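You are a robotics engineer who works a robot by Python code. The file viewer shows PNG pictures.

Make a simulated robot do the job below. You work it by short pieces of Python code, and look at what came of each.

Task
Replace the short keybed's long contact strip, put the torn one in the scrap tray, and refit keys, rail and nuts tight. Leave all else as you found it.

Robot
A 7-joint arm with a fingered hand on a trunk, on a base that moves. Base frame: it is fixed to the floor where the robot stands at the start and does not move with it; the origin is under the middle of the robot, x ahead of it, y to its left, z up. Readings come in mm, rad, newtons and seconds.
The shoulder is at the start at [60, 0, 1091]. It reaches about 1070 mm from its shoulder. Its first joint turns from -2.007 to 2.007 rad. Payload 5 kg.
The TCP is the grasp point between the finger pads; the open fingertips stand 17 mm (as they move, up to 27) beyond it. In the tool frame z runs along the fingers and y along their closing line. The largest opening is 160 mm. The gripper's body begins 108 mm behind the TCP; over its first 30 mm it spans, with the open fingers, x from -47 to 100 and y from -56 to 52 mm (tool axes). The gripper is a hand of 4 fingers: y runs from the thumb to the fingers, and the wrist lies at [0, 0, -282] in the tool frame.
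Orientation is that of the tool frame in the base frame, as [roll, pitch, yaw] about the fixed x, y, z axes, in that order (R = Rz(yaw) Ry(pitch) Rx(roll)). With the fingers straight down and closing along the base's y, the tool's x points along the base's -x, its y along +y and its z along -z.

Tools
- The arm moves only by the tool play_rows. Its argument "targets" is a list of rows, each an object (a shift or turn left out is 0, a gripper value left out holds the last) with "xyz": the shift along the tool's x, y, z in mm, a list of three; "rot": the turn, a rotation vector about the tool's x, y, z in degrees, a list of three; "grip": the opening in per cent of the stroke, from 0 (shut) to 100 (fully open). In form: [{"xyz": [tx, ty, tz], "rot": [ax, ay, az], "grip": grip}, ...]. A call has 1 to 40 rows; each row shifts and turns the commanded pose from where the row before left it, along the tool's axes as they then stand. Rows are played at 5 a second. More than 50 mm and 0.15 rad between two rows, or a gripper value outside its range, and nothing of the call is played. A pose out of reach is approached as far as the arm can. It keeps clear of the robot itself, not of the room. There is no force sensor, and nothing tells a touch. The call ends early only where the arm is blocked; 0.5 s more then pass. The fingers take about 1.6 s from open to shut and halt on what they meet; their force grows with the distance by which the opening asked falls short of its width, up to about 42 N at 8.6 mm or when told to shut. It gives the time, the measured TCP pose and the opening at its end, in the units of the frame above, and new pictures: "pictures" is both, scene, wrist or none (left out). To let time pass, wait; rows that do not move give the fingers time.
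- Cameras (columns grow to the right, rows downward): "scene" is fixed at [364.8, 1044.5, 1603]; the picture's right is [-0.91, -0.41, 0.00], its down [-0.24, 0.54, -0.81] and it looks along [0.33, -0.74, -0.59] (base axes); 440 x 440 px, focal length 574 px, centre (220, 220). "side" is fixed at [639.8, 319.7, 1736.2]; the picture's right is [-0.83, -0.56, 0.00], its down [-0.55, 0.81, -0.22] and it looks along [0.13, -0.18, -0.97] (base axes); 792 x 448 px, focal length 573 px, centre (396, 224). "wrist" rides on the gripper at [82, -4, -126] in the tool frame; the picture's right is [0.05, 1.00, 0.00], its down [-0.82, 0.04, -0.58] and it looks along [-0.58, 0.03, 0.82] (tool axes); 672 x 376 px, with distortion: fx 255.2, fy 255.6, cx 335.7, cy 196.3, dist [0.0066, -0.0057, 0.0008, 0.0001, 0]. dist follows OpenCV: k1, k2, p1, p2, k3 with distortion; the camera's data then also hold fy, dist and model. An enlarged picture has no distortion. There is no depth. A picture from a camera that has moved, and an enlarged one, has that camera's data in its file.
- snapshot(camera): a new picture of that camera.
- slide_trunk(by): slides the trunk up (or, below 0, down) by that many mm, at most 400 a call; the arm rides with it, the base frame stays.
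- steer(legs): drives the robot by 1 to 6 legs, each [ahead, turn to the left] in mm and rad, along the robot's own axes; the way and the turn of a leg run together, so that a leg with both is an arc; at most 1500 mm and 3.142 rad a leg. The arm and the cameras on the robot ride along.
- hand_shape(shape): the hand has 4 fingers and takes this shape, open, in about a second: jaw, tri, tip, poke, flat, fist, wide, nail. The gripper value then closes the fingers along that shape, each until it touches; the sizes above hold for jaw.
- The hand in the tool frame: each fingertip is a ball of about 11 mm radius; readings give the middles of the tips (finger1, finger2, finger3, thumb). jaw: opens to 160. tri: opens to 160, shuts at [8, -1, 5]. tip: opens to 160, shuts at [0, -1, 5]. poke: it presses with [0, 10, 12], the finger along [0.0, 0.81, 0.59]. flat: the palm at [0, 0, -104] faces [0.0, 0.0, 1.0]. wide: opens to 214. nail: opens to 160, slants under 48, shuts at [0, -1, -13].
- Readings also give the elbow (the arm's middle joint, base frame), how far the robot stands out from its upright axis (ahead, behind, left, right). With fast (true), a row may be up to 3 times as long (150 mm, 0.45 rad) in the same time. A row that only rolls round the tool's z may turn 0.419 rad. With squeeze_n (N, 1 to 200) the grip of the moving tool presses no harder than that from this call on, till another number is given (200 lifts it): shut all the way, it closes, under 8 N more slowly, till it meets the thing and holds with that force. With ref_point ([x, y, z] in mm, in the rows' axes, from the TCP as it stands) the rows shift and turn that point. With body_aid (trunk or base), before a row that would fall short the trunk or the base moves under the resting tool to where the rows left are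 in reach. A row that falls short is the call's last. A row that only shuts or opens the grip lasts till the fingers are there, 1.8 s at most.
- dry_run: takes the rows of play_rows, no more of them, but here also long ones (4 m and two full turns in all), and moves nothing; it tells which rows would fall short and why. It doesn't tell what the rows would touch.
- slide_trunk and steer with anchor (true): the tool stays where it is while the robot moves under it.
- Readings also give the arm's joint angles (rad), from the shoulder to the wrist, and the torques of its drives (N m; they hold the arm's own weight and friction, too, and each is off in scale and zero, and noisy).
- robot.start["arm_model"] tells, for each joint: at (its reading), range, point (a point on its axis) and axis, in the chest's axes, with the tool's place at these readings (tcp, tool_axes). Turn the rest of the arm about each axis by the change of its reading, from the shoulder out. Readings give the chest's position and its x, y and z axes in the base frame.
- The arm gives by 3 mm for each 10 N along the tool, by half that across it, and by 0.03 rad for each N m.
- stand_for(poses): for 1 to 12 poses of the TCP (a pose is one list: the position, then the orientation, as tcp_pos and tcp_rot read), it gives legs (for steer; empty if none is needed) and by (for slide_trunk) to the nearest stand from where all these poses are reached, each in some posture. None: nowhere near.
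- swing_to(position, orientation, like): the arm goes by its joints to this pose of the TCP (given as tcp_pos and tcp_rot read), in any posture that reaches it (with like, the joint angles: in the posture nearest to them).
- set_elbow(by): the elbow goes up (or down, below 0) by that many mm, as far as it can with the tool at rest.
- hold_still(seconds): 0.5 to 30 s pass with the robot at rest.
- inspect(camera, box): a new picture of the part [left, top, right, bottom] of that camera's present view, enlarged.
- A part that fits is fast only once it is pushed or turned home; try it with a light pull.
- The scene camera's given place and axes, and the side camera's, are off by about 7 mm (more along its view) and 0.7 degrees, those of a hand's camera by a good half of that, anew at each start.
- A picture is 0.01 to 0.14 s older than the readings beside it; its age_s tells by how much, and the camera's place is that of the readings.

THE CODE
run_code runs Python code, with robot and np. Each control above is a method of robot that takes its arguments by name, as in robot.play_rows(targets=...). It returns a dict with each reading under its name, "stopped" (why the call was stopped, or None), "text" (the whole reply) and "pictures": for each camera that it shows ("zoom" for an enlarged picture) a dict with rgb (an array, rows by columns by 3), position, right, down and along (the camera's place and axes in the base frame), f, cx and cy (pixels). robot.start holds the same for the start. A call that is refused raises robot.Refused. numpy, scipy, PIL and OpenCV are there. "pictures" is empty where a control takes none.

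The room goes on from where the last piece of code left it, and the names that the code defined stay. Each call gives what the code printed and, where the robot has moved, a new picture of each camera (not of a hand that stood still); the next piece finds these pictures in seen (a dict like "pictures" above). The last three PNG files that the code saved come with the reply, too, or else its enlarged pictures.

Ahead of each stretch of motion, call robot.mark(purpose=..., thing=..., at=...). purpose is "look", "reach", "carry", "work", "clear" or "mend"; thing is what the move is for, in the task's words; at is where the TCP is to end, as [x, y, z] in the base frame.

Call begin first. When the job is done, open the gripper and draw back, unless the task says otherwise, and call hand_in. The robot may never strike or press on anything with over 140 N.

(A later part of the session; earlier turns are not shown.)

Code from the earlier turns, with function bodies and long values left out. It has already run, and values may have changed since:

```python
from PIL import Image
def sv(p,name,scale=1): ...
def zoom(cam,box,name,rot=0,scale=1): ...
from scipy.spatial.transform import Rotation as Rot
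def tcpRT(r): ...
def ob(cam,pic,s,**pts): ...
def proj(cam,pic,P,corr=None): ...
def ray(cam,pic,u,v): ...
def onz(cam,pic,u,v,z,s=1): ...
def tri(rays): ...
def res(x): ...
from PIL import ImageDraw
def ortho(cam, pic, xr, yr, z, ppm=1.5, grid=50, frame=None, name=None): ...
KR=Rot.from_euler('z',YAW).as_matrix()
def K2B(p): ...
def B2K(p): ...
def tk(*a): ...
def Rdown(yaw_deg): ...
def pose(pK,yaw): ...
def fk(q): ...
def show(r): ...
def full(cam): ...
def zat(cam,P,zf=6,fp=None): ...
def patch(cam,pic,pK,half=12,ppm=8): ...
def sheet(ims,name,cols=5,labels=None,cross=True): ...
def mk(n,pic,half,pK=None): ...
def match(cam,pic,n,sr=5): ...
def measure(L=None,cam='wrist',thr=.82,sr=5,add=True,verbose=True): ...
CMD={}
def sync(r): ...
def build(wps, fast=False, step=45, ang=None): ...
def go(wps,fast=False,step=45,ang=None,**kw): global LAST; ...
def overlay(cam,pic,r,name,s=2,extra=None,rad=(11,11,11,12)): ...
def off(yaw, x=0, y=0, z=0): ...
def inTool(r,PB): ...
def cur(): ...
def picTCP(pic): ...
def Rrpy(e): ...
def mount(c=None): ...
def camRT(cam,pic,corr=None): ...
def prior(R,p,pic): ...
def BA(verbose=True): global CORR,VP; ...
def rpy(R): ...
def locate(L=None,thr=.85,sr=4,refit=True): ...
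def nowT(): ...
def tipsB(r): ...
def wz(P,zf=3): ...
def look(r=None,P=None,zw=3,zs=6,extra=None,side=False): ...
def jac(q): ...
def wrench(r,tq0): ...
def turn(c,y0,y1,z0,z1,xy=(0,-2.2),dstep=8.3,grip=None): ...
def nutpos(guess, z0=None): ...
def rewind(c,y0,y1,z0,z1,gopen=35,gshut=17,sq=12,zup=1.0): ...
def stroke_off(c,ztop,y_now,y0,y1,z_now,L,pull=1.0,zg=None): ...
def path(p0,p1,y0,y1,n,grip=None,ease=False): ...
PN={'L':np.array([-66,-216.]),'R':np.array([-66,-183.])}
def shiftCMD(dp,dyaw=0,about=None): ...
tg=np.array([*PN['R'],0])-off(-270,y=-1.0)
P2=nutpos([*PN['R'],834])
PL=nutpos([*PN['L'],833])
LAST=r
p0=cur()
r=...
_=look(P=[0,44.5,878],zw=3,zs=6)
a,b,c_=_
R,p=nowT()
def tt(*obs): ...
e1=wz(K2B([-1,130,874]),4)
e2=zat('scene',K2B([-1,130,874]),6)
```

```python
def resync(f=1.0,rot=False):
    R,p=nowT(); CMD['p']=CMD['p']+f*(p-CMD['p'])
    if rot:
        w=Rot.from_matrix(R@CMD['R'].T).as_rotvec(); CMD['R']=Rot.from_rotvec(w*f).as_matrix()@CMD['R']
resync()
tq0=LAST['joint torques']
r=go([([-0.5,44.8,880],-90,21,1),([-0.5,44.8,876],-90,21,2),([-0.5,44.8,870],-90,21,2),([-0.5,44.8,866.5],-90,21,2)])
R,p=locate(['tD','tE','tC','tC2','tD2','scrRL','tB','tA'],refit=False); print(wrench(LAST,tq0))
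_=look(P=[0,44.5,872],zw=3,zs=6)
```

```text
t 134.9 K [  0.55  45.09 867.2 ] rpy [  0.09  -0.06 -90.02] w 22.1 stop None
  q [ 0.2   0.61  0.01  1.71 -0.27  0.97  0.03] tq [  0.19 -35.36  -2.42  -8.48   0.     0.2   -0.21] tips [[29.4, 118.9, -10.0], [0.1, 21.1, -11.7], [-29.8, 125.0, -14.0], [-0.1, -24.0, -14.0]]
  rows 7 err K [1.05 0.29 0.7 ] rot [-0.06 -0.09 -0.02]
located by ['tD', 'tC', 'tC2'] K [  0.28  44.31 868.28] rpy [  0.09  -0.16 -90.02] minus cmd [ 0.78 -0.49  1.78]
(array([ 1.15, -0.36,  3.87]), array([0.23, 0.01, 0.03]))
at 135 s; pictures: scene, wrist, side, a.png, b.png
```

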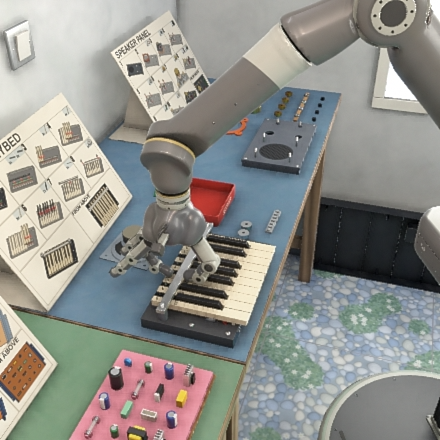

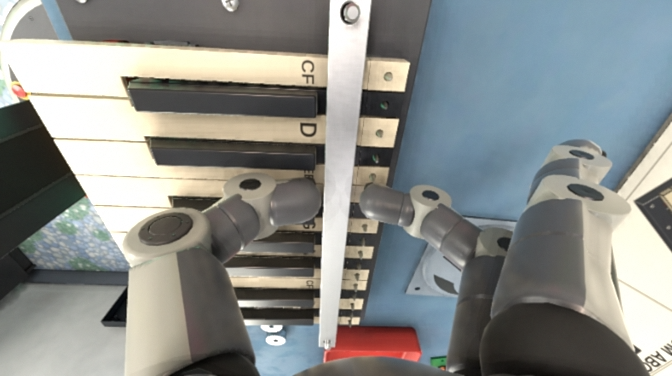

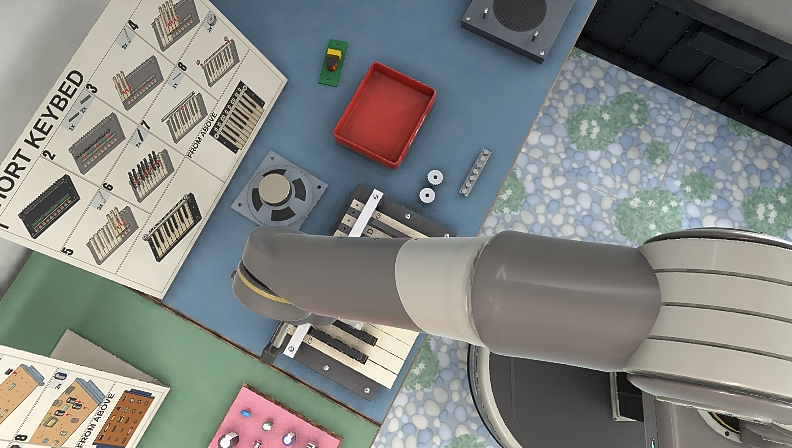

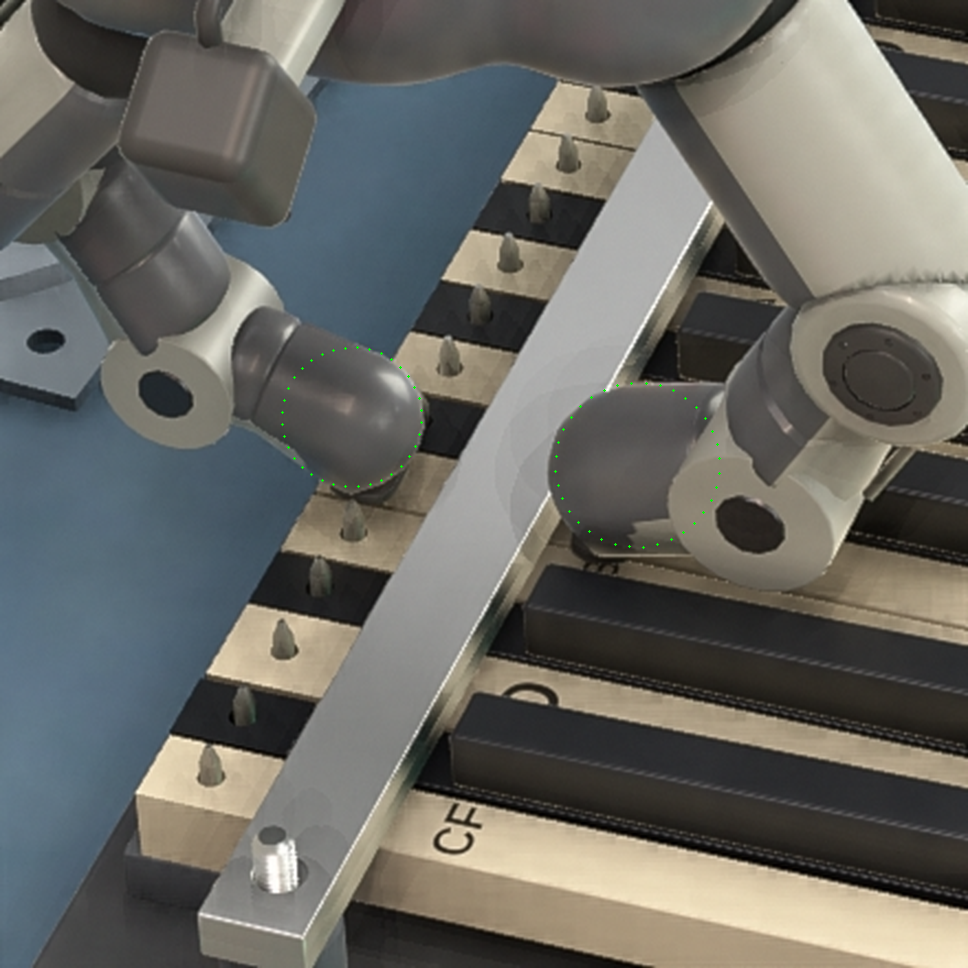

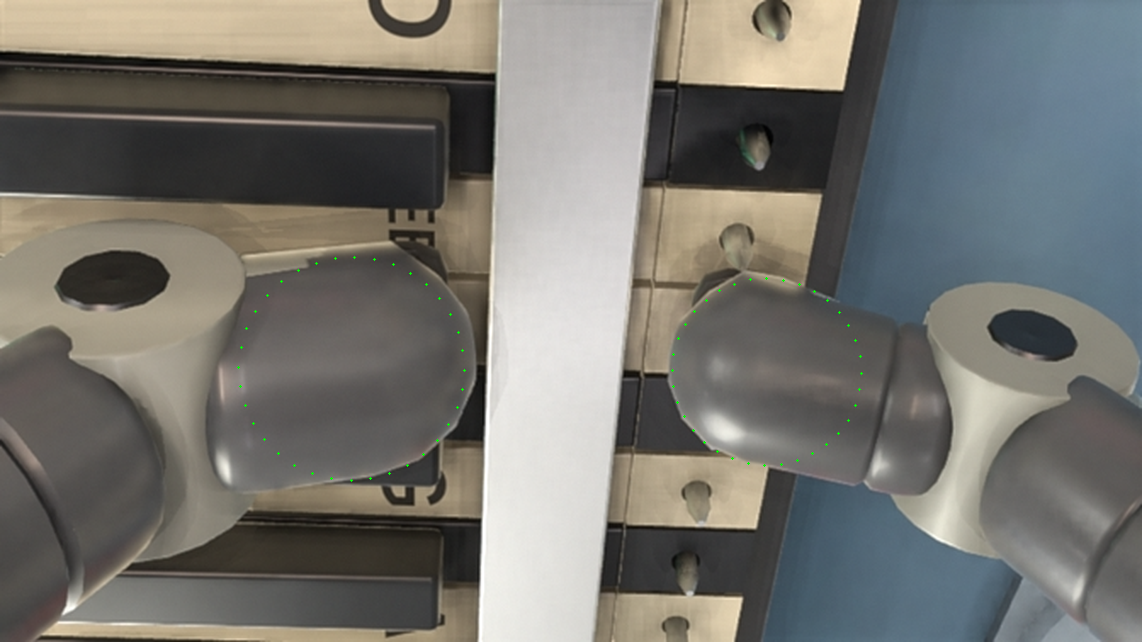

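```python
r=go([(cur()+[-1.4,0.3,0],-90,15,2),(cur()+[-1.4,0.3,-2.0],-90,15,2)])
R,p=locate(['tD','tE','tC','tC2','tD2','scrRL','tB','tA'],refit=False); print(wrench(LAST,tq0))
_=look(P=[0,44.5,872],zw=4,zs=6)
```

```text
t 136.3 K [ -1.82  45.56 867.1 ] rpy [ -0.03  -0.06 -90.02] w 15.0 stop None
  q [ 0.2   0.61  0.01  1.71 -0.26  0.96  0.04] tq [ -0.02 -35.31  -2.3   -9.4    0.02  -0.46  -0.22] tips [[30.4, 124.9, -15.0], [-0.3, 16.7, -12.9], [-30.3, 123.6, -14.3], [-0.5, -21.4, -13.9]]
  rows 4 err K [0.08 0.46 2.6 ] rot [-0.06  0.03 -0.02]
located by ['tD', 'tC', 'tC2'] K [ -2.18  44.66 865.97] rpy [  0.    -0.11 -90.05] minus cmd [-0.28 -0.44  1.47]
(array([-0.89, -1.23,  5.13]), array([0.22, 0.19, 0.02]))
at 136 s; pictures: scene, wrist, side, a.png, b.png
```

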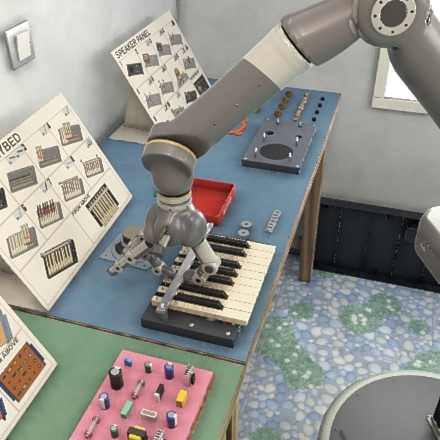

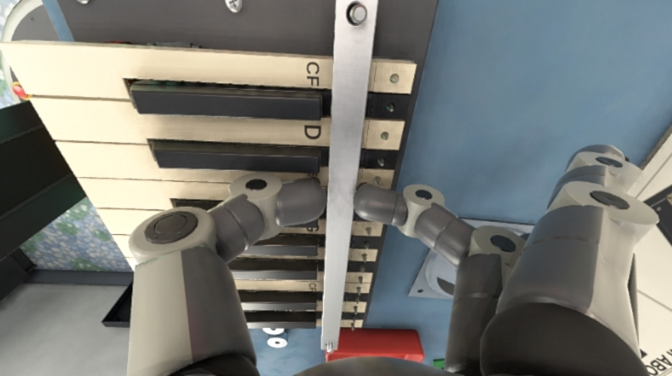

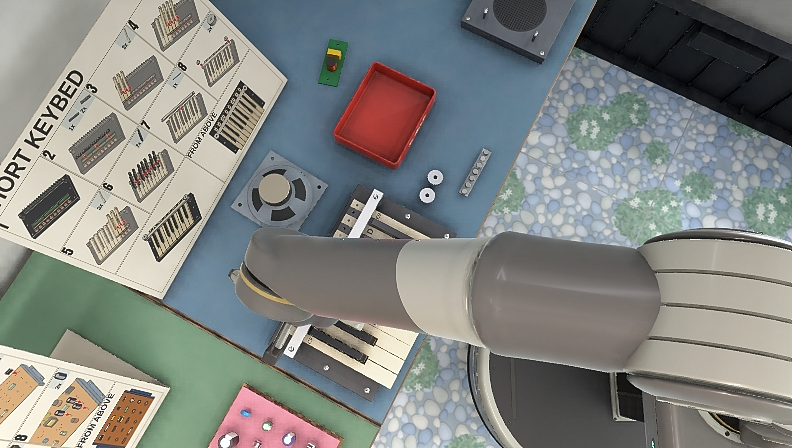

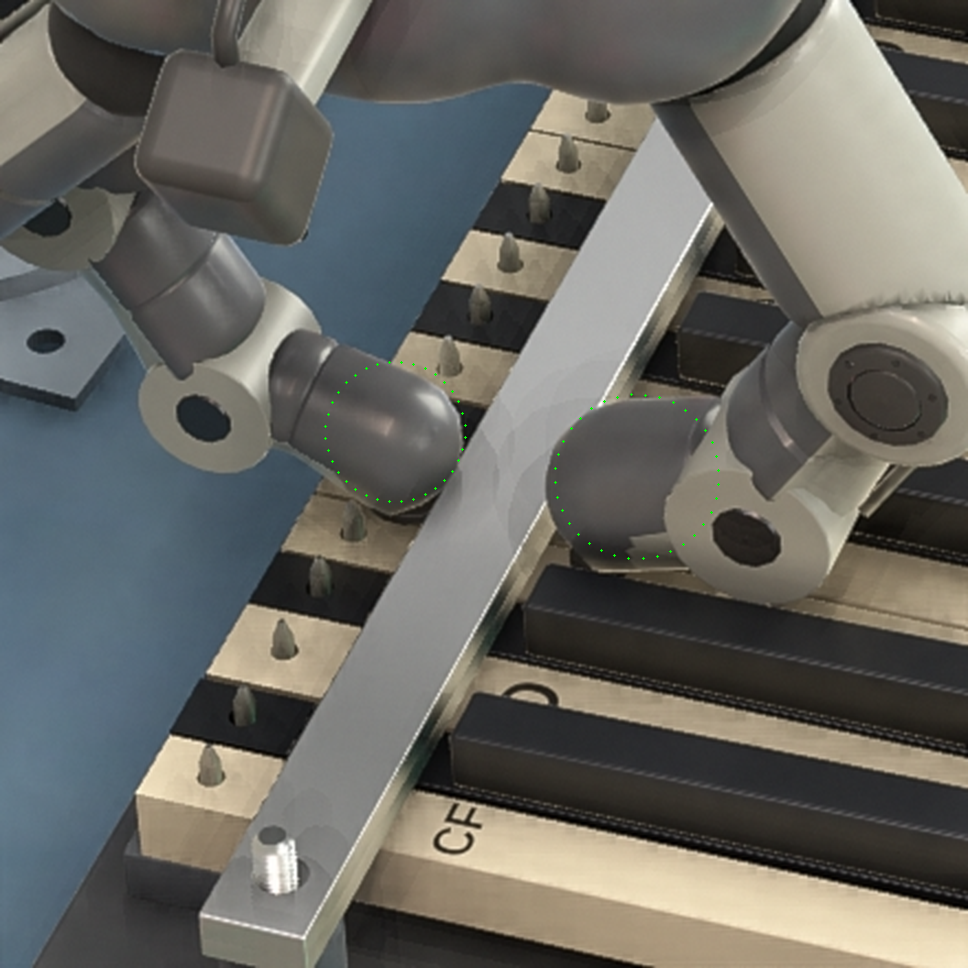

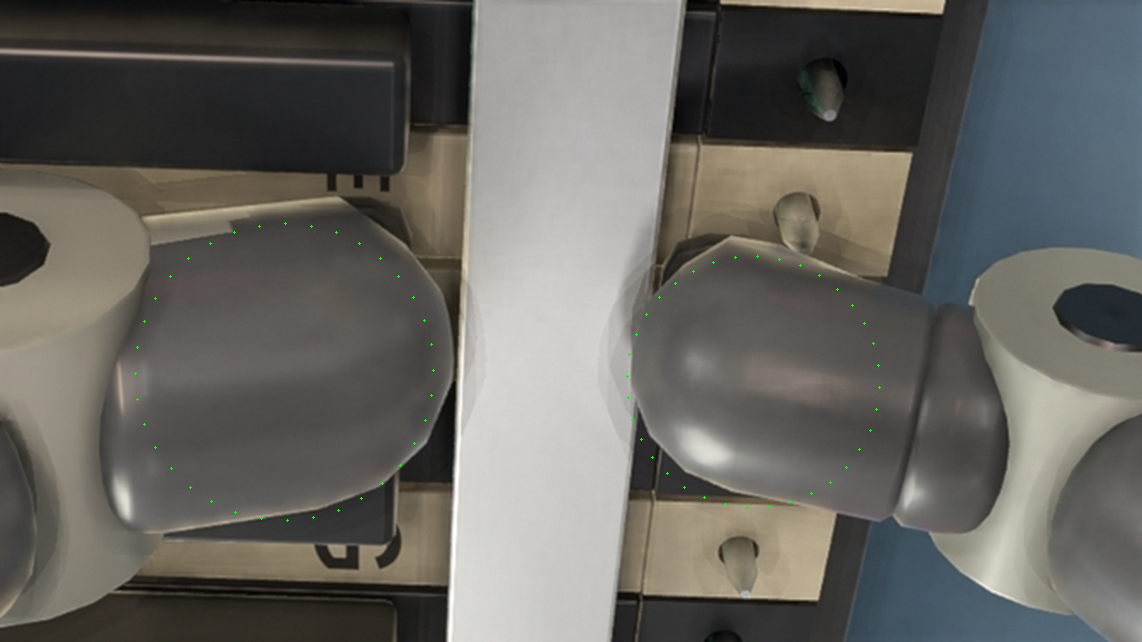

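```python
robot.mark(purpose='carry',thing='rail',at=list(K2B([-58,-410,822]).round()))
r=go([(None,None,0,1),(None,None,0,1)],squeeze_n=18)
_=look(P=[0,44.5,872],zw=4,zs=6)
r=go([(cur()+[0,0,6.0],None,None,3)])
a1=zat('scene',K2B([-1,130,874]),6); a2=zat('scene',K2B([-1,-132,874]),6)
sheet([np.asarray(a1['rgb']),np.asarray(a2['rgb'])],'c.png',2,cross=False)
_=look(P=[0,44.5,876],zw=4,zs=6)
```

```text
t 137.6 K [ -1.32  45.51 866.9 ] rpy [ -0.09  -0.23 -90.07] w 12.8 stop None
  q [ 0.2   0.61  0.01  1.71 -0.26  0.96  0.03] tq [  0.51 -34.77  -2.12  -9.28  -0.02   0.31  -0.31] tips [[29.5, 115.8, -7.5], [-0.2, 15.9, -12.7], [-29.9, 114.5, -7.1], [0.0, -16.5, -14.4]]
  rows 2 err K [0.58 0.41 2.4 ] rot [-0.23  0.09 -0.07]
t 138.7 K [ -0.98  44.06 869.  ] rpy [ -0.09  -0.23 -90.02] w 9.9 stop None
  q [ 0.2   0.6   0.01  1.71 -0.27  0.97  0.03] tq [  0.7  -38.28  -2.34 -10.49  -0.08   0.12  -0.19] tips [[30.3, 108.3, -2.3], [0.5, 14.8, -12.0], [-30.8, 106.9, -2.0], [0.2, -17.1, -14.2]]
  rows 3 err K [ 0.92 -1.04 -1.5 ] rot [-0.23  0.09 -0.02]
at 139 s; pictures: scene, wrist, side, c.png, a.png, b.png
```

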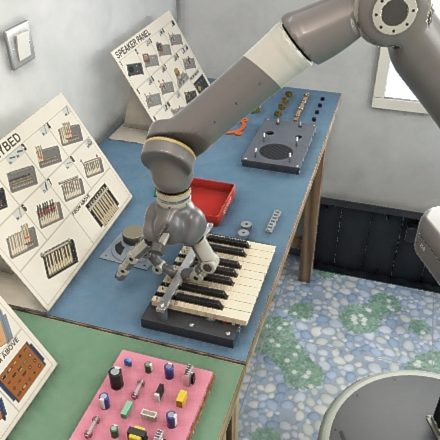

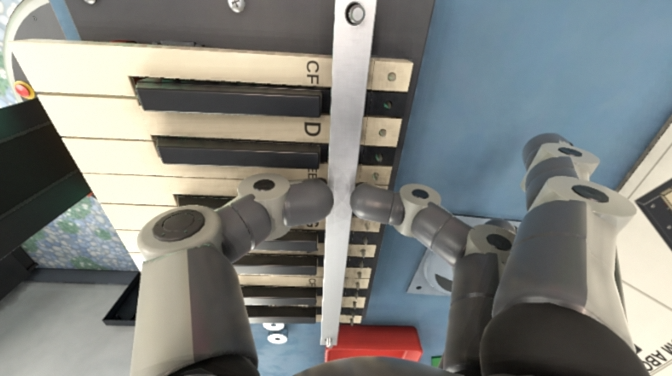

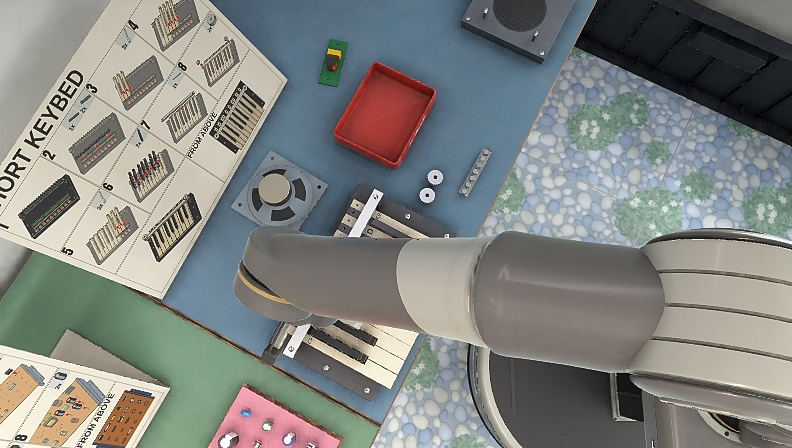

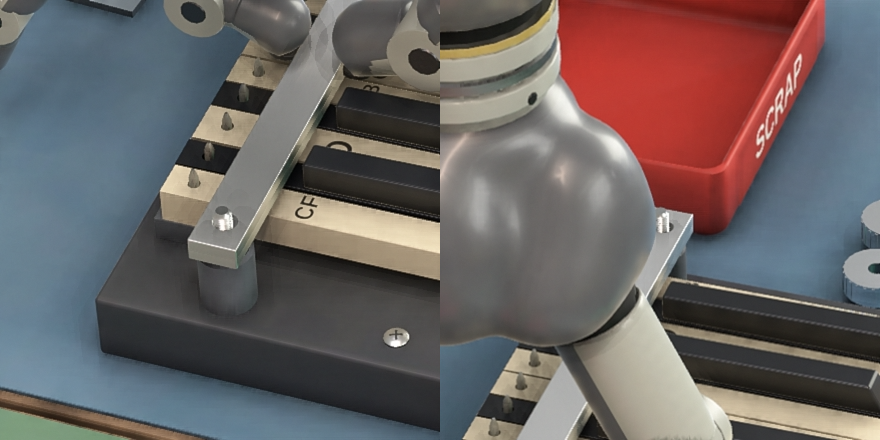

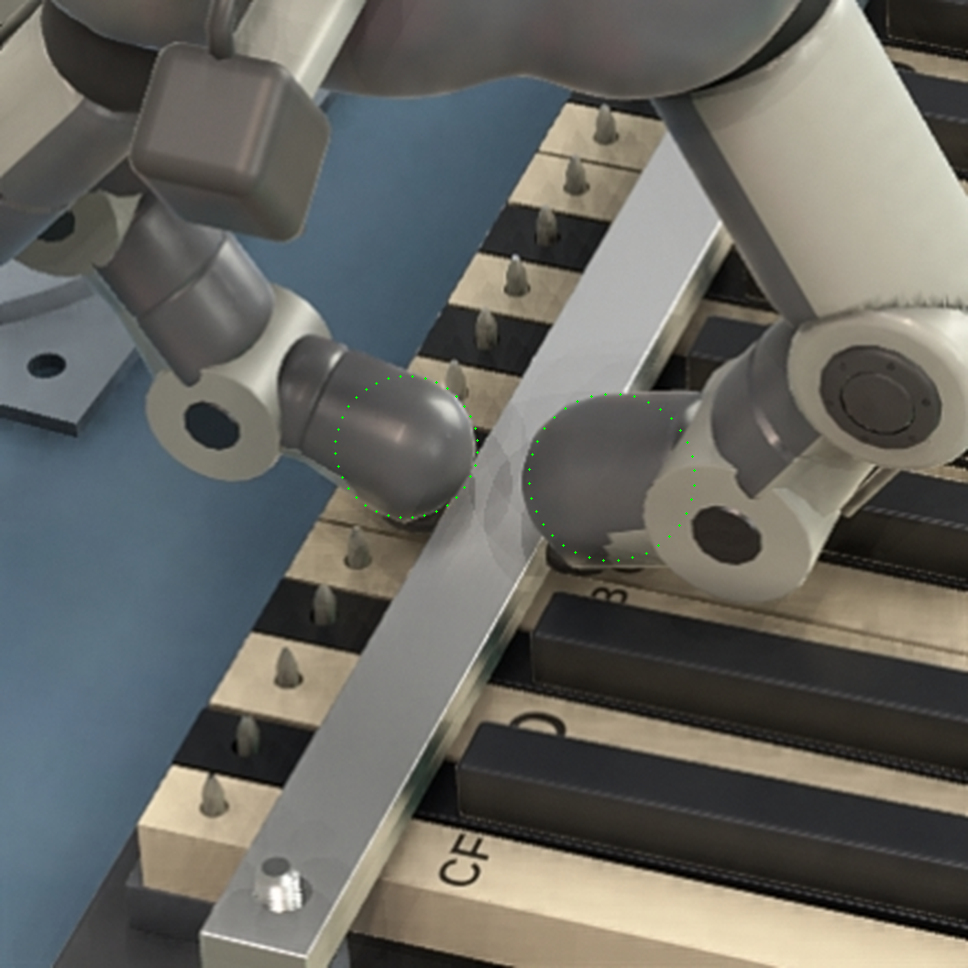

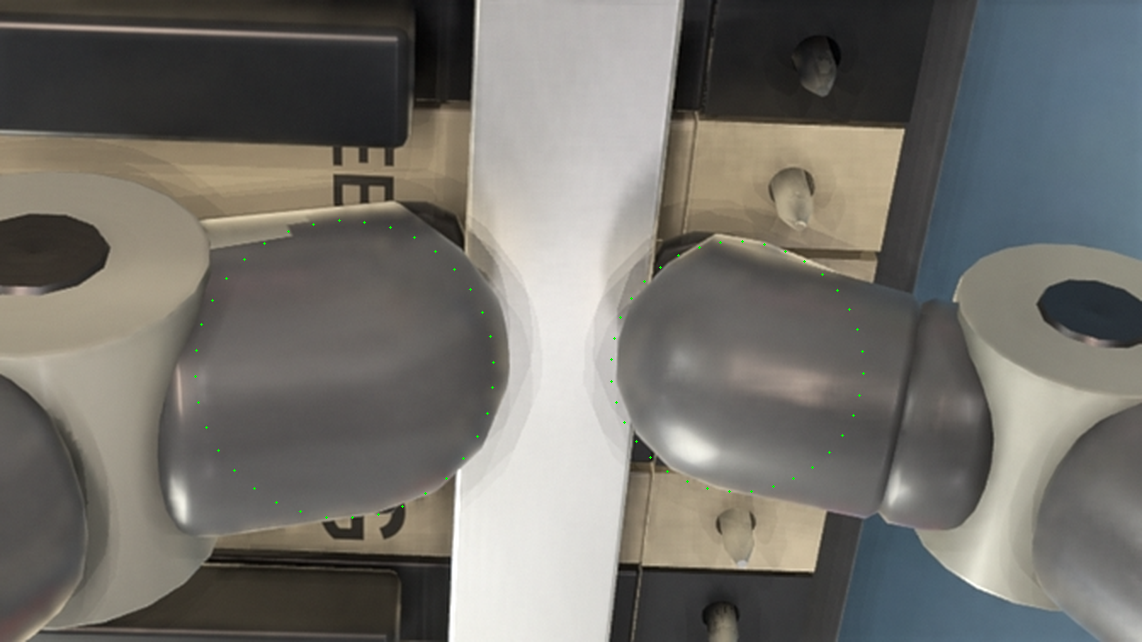

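```python
def crop(cam,pic,PK,half=60,s=6,extra=None):
    im=Image.fromarray(np.asarray(pic['rgb']).astype(np.uint8)); u,v=proj(cam,pic,K2B(PK)); l,t=int(u-half),int(v-half)
    im=im.crop((l,t,l+2*half,t+2*half)).resize((2*half*s,2*half*s),Image.BICUBIC); d=ImageDraw.Draw(im)
    for P in (extra or []):
        a,b=(proj(cam,pic,K2B(P))-[l,t])*s; d.ellipse([a-1.5,b-1.5,a+1.5,b+1.5],fill=(255,0,0))
    return np.asarray(im)
def railends(name='c.png',dz=0):
    ims=[]
    for v,u0 in ((140.2,-2.0),(-142.6,-1.2)):
        P=[u0,v*0.96,874+dz]; z=zat('scene',K2B(P),6)
        ims.append(crop('scene',z,P,55,5,[[u0+du,v,871.9+h] for du in (-8,8) for h in (0,5,10,15,20)]))
    sheet(ims,name,2,cross=False)
railends()
R,p=locate(['tD','tE','tC','tC2','tD2','scrRL','tB','tA'],refit=False)
railends()
```

```text
located by ['tD', 'tC', 'tC2'] K [ -1.71  44.53 869.98] rpy [ -0.09  -0.26 -89.99] minus cmd [ 0.19 -0.57 -0.52]
at 139 s; pictures: c.png
```

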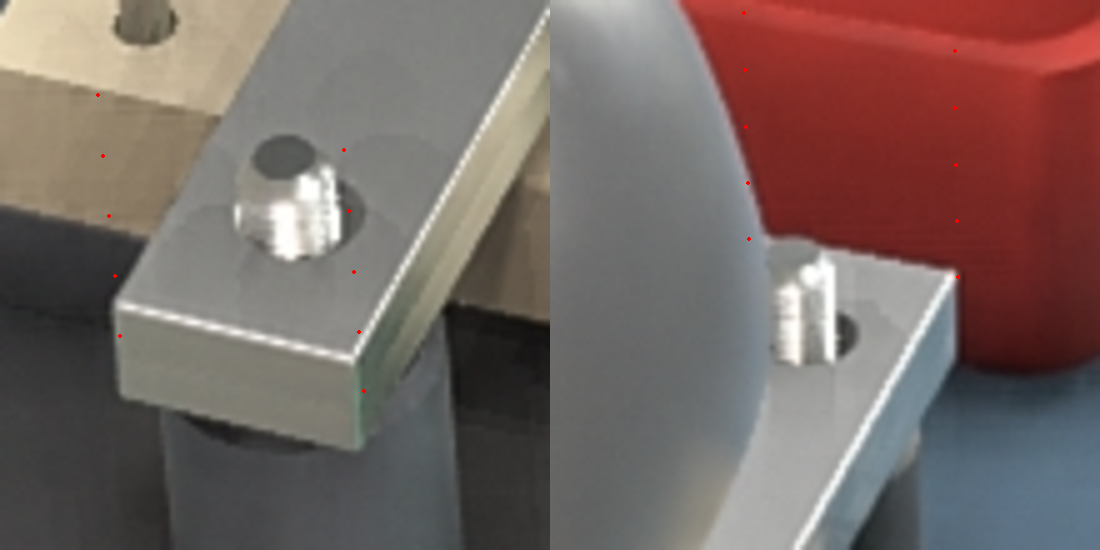

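```python
r=go([(cur()+[0,0,4.0],None,None,3)])
R,p=locate(['tD','tE','tC','tC2','tD2','scrRL','tB','tA'],refit=False)
_=look(P=[0,44.5,880],zw=4,zs=6)
railends()
```

```text
t 139.6 K [ -2.32  43.81 872.3 ] rpy [ -0.09  -0.23 -90.02] w 8.2 stop None
  q [ 0.2   0.6   0.01  1.71 -0.27  0.98  0.02] tq [  0.26 -38.86  -2.33 -10.67  -0.12   0.17  -0.3 ] tips [[30.3, 94.9, 4.0], [0.5, 14.8, -12.0], [-30.1, 96.2, 4.2], [-0.3, -16.5, -13.0]]
  rows 3 err K [-0.42 -1.29 -2.2 ] rot [-0.23  0.09 -0.02]
located by ['tD', 'tC', 'tC2'] K [ -1.69  44.64 873.34] rpy [ -0.12  -0.22 -90.  ] minus cmd [ 0.21 -0.46 -1.16]
at 140 s; pictures: scene, wrist, side, a.png, b.png, c.png
```

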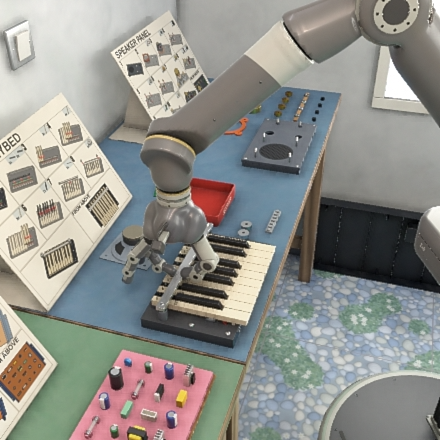

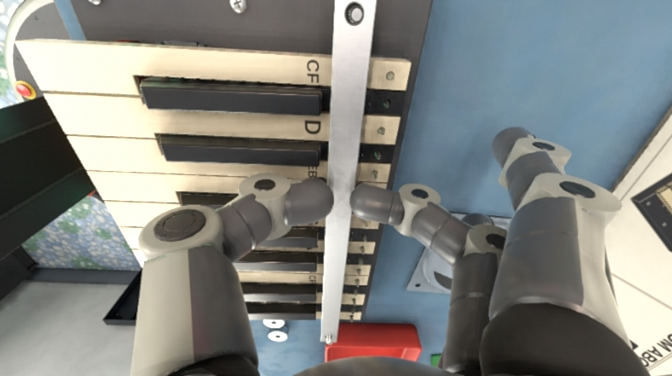

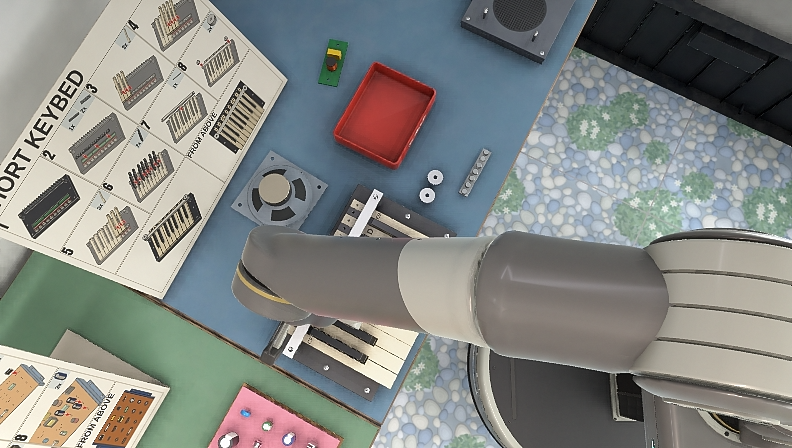

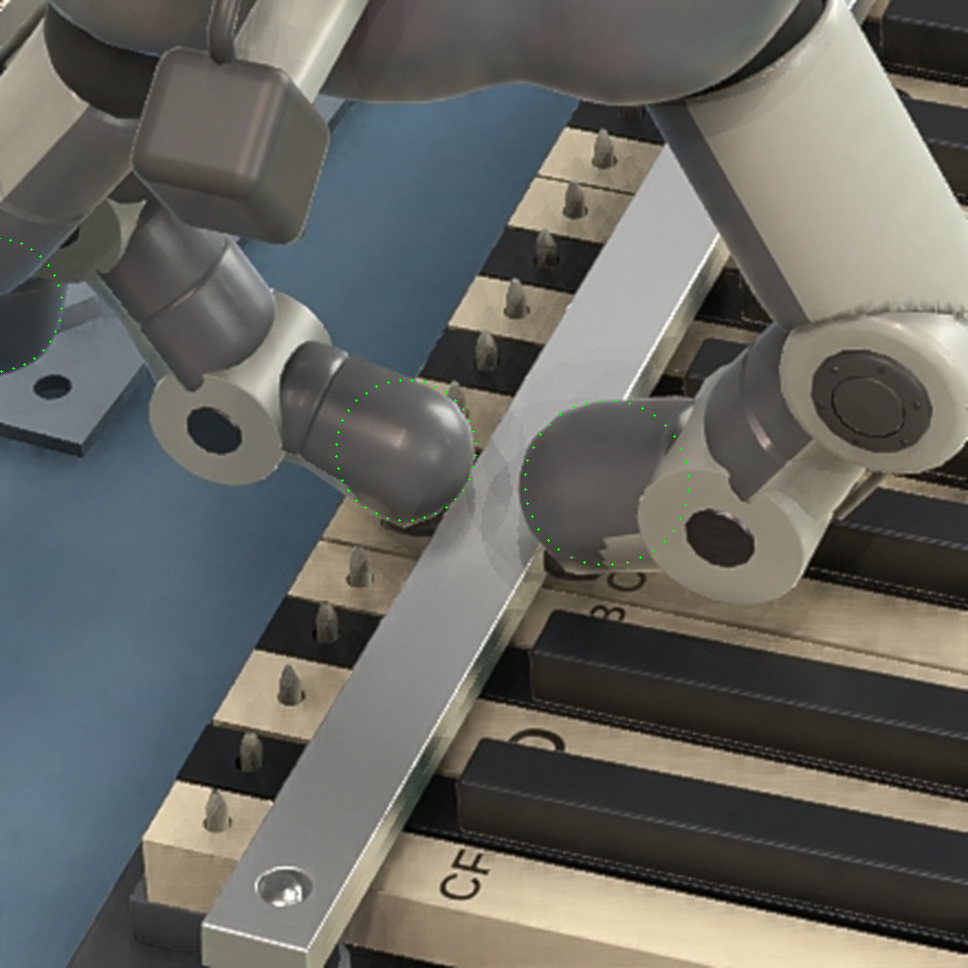

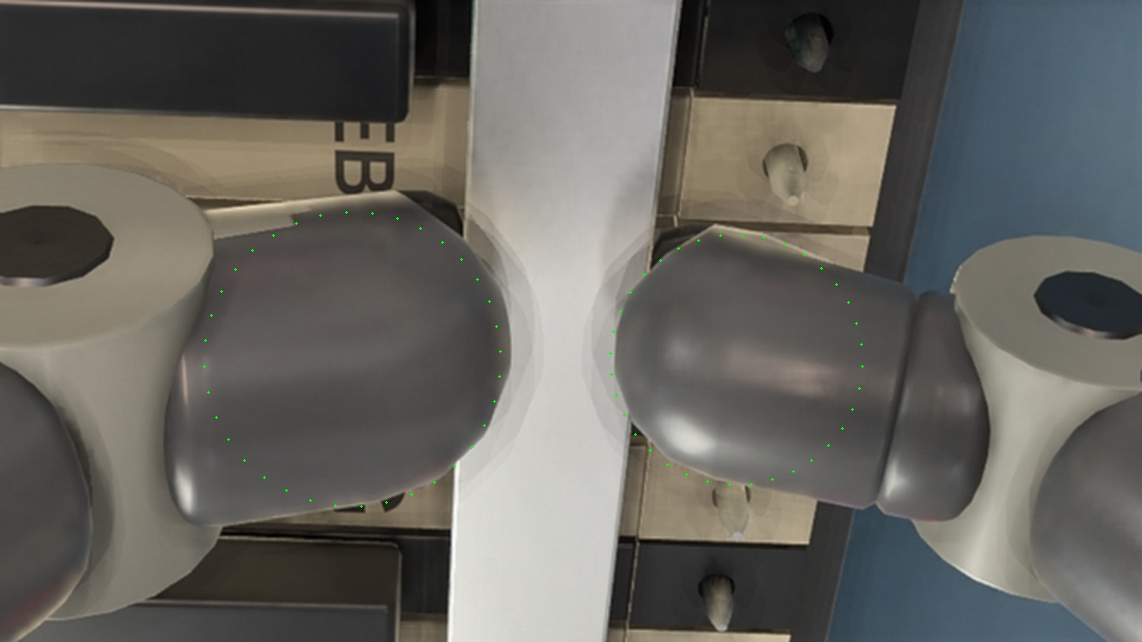

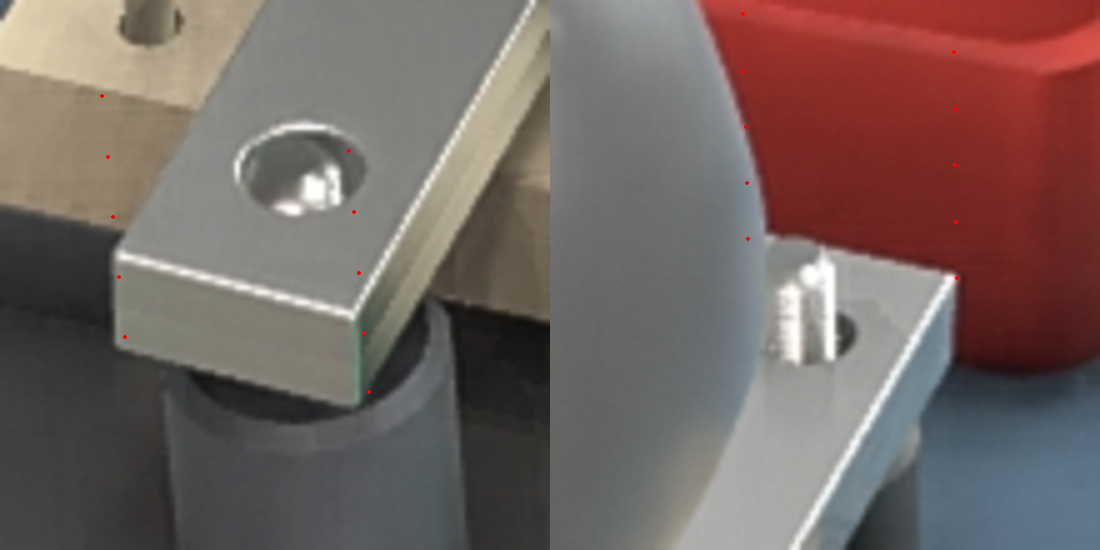

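```python
def RK(axis,deg): return KR@Rot.from_euler(axis,deg,degrees=True).as_matrix()@KR.T
r=go([(None,None,0,2),(cur()+[0,0,1.0],RK('x',-1.6)@Rdown(-90),0,3)],squeeze_n=42)
R,p=locate(['tD','tE','tC','tC2','tD2','scrRL','tB','tA'],refit=False)
_=look(P=[0,44.5,880],zw=4,zs=6)
railends()
```

```text
t 141.3 K [ -1.39  44.91 876.  ] rpy [ -0.21  -1.32 -90.07] w 6.8 stop None
  q [ 0.18  0.6  -0.01  1.7  -0.29  1.    0.04] tq [  0.4  -37.81  -2.22  -9.57  -0.08   0.53  -0.28] tips [[29.9, 94.0, 3.7], [0.5, 14.8, -12.0], [-30.1, 95.6, 5.1], [0.2, -15.9, -13.1]]
  rows 5 err K [ 0.51 -0.19  0.5 ] rot [ 0.28  0.21 -0.08]
located by ['tD', 'tC', 'tC2'] K [ -1.62  44.99 875.44] rpy [ -0.19  -1.4  -90.02] minus cmd [ 0.28 -0.11 -0.06]
at 141 s; pictures: scene, wrist, side, a.png, b.png, c.png
```

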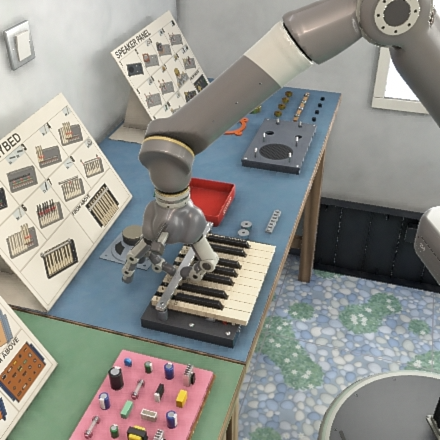

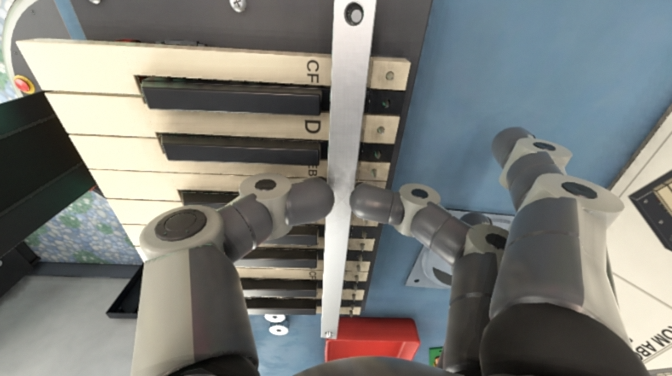

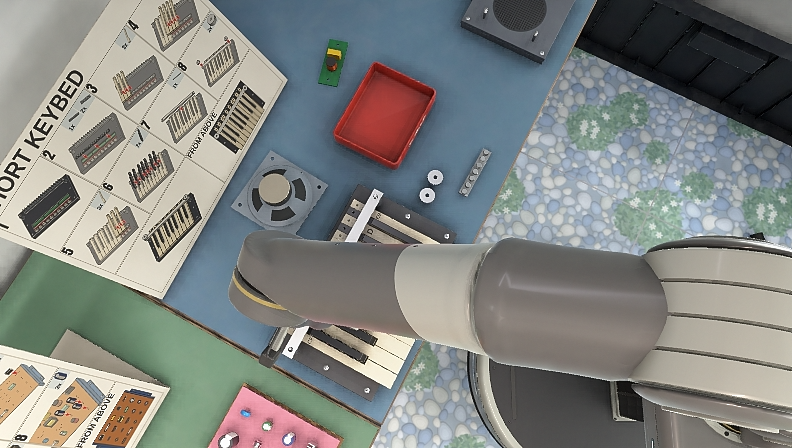

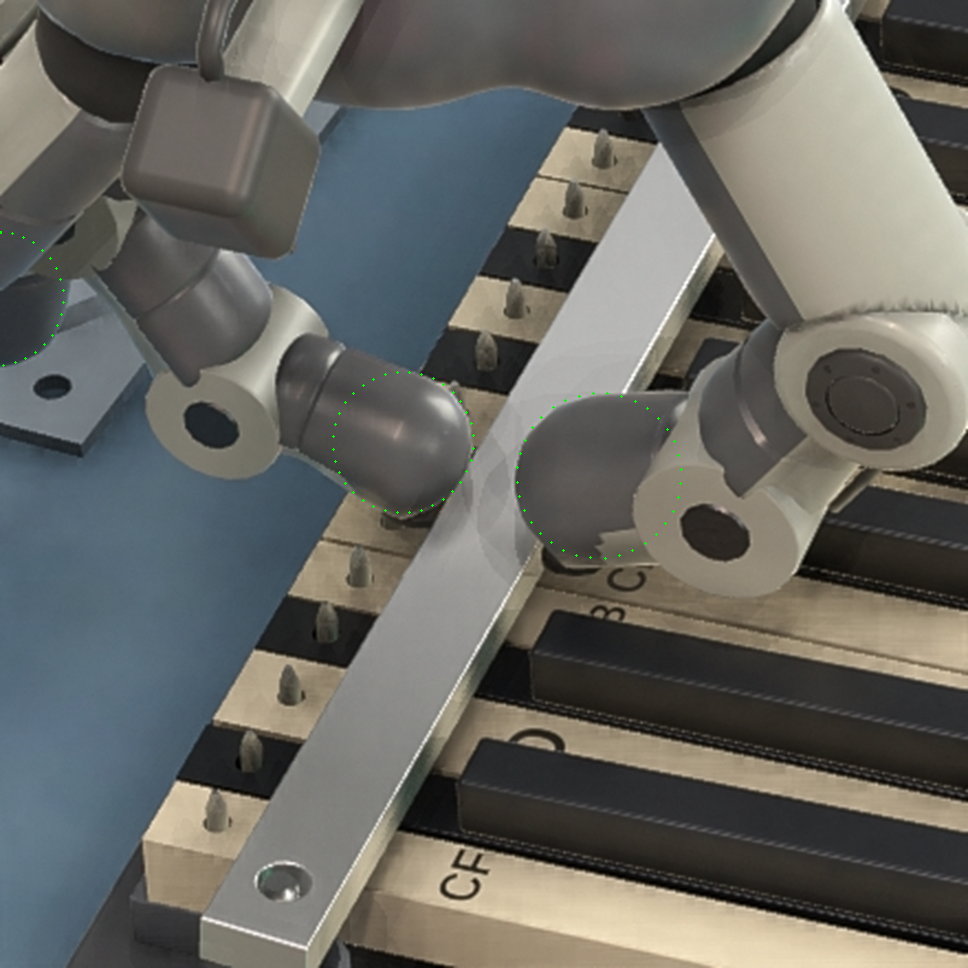

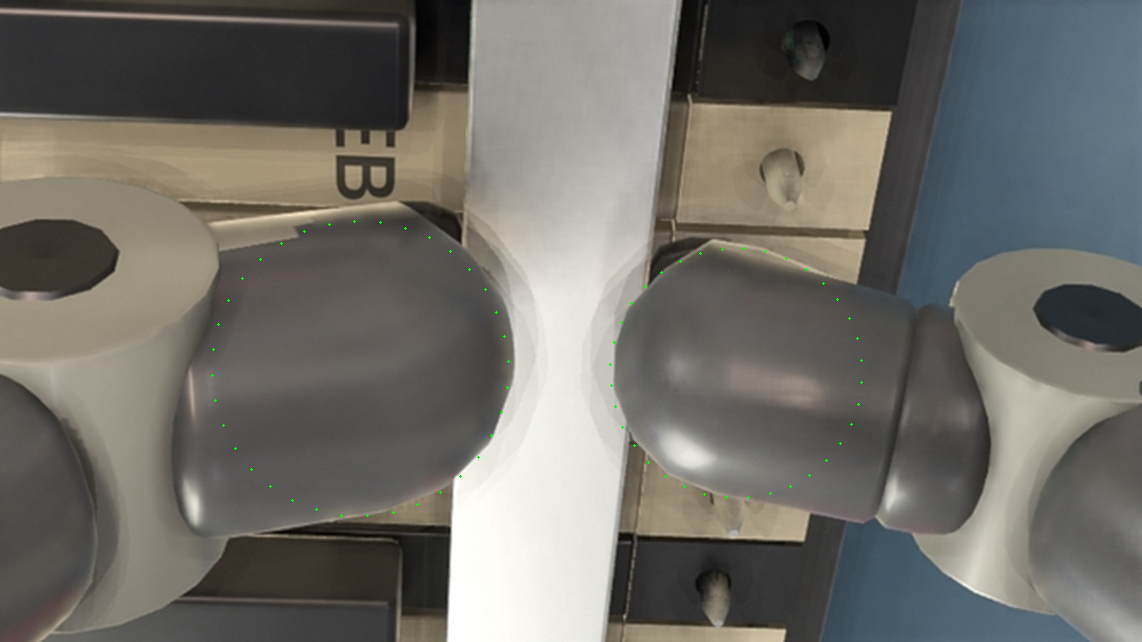

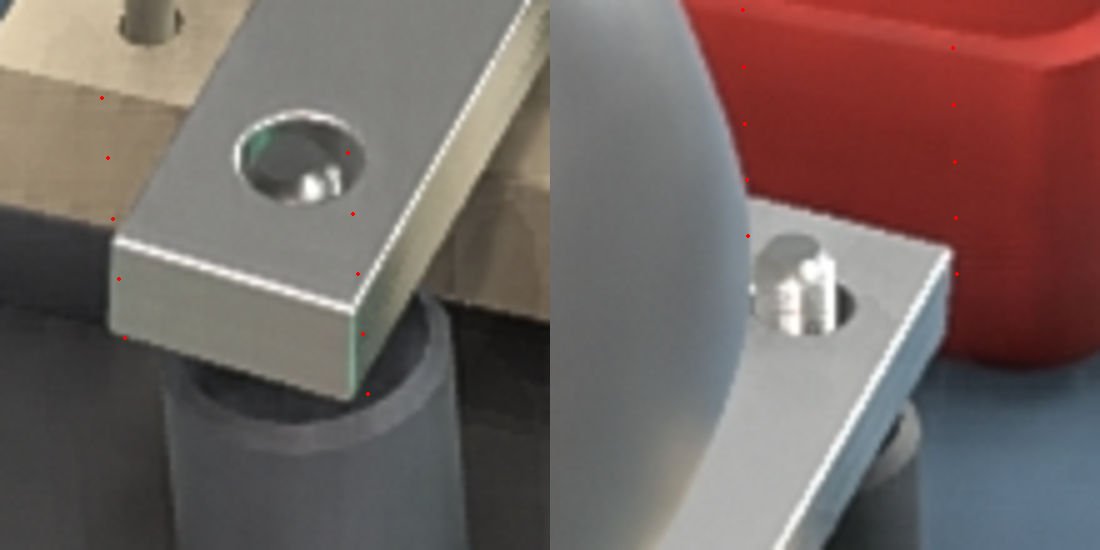

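```python
r=go([(cur()+[0,0,4.0],RK('x',-2.8)@Rdown(-90),0,3),(cur()+[0,0,13.0],None,0,4)])
R,p=locate(['tD','tE','tC','tC2','tD2','scrRL','tB','tA'],refit=False)
_=look(P=[0,44.5,892],zw=4,zs=6)
railends(dz=10)
```

```text
t 143.1 K [ -1.29  44.9  888.  ] rpy [ -0.15  -2.86 -90.02] w 5.8 stop None
  q [ 0.16  0.58 -0.02  1.69 -0.32  1.04  0.05] tq [  0.4  -38.37  -2.8  -10.77  -0.17   0.17  -0.31] tips [[30.1, 92.5, 4.4], [0.5, 14.8, -12.0], [-30.1, 92.8, 4.8], [0.9, -16.5, -12.0]]
  rows 7 err K [ 0.61 -0.2  -0.5 ] rot [-0.06  0.15 -0.02]
located by ['tD', 'tC', 'tC2'] K [ -2.22  44.54 887.51] rpy [ -0.22  -2.8  -90.03] minus cmd [-0.32 -0.56 -0.99]
at 143 s; pictures: scene, wrist, side, a.png, b.png, c.png
```

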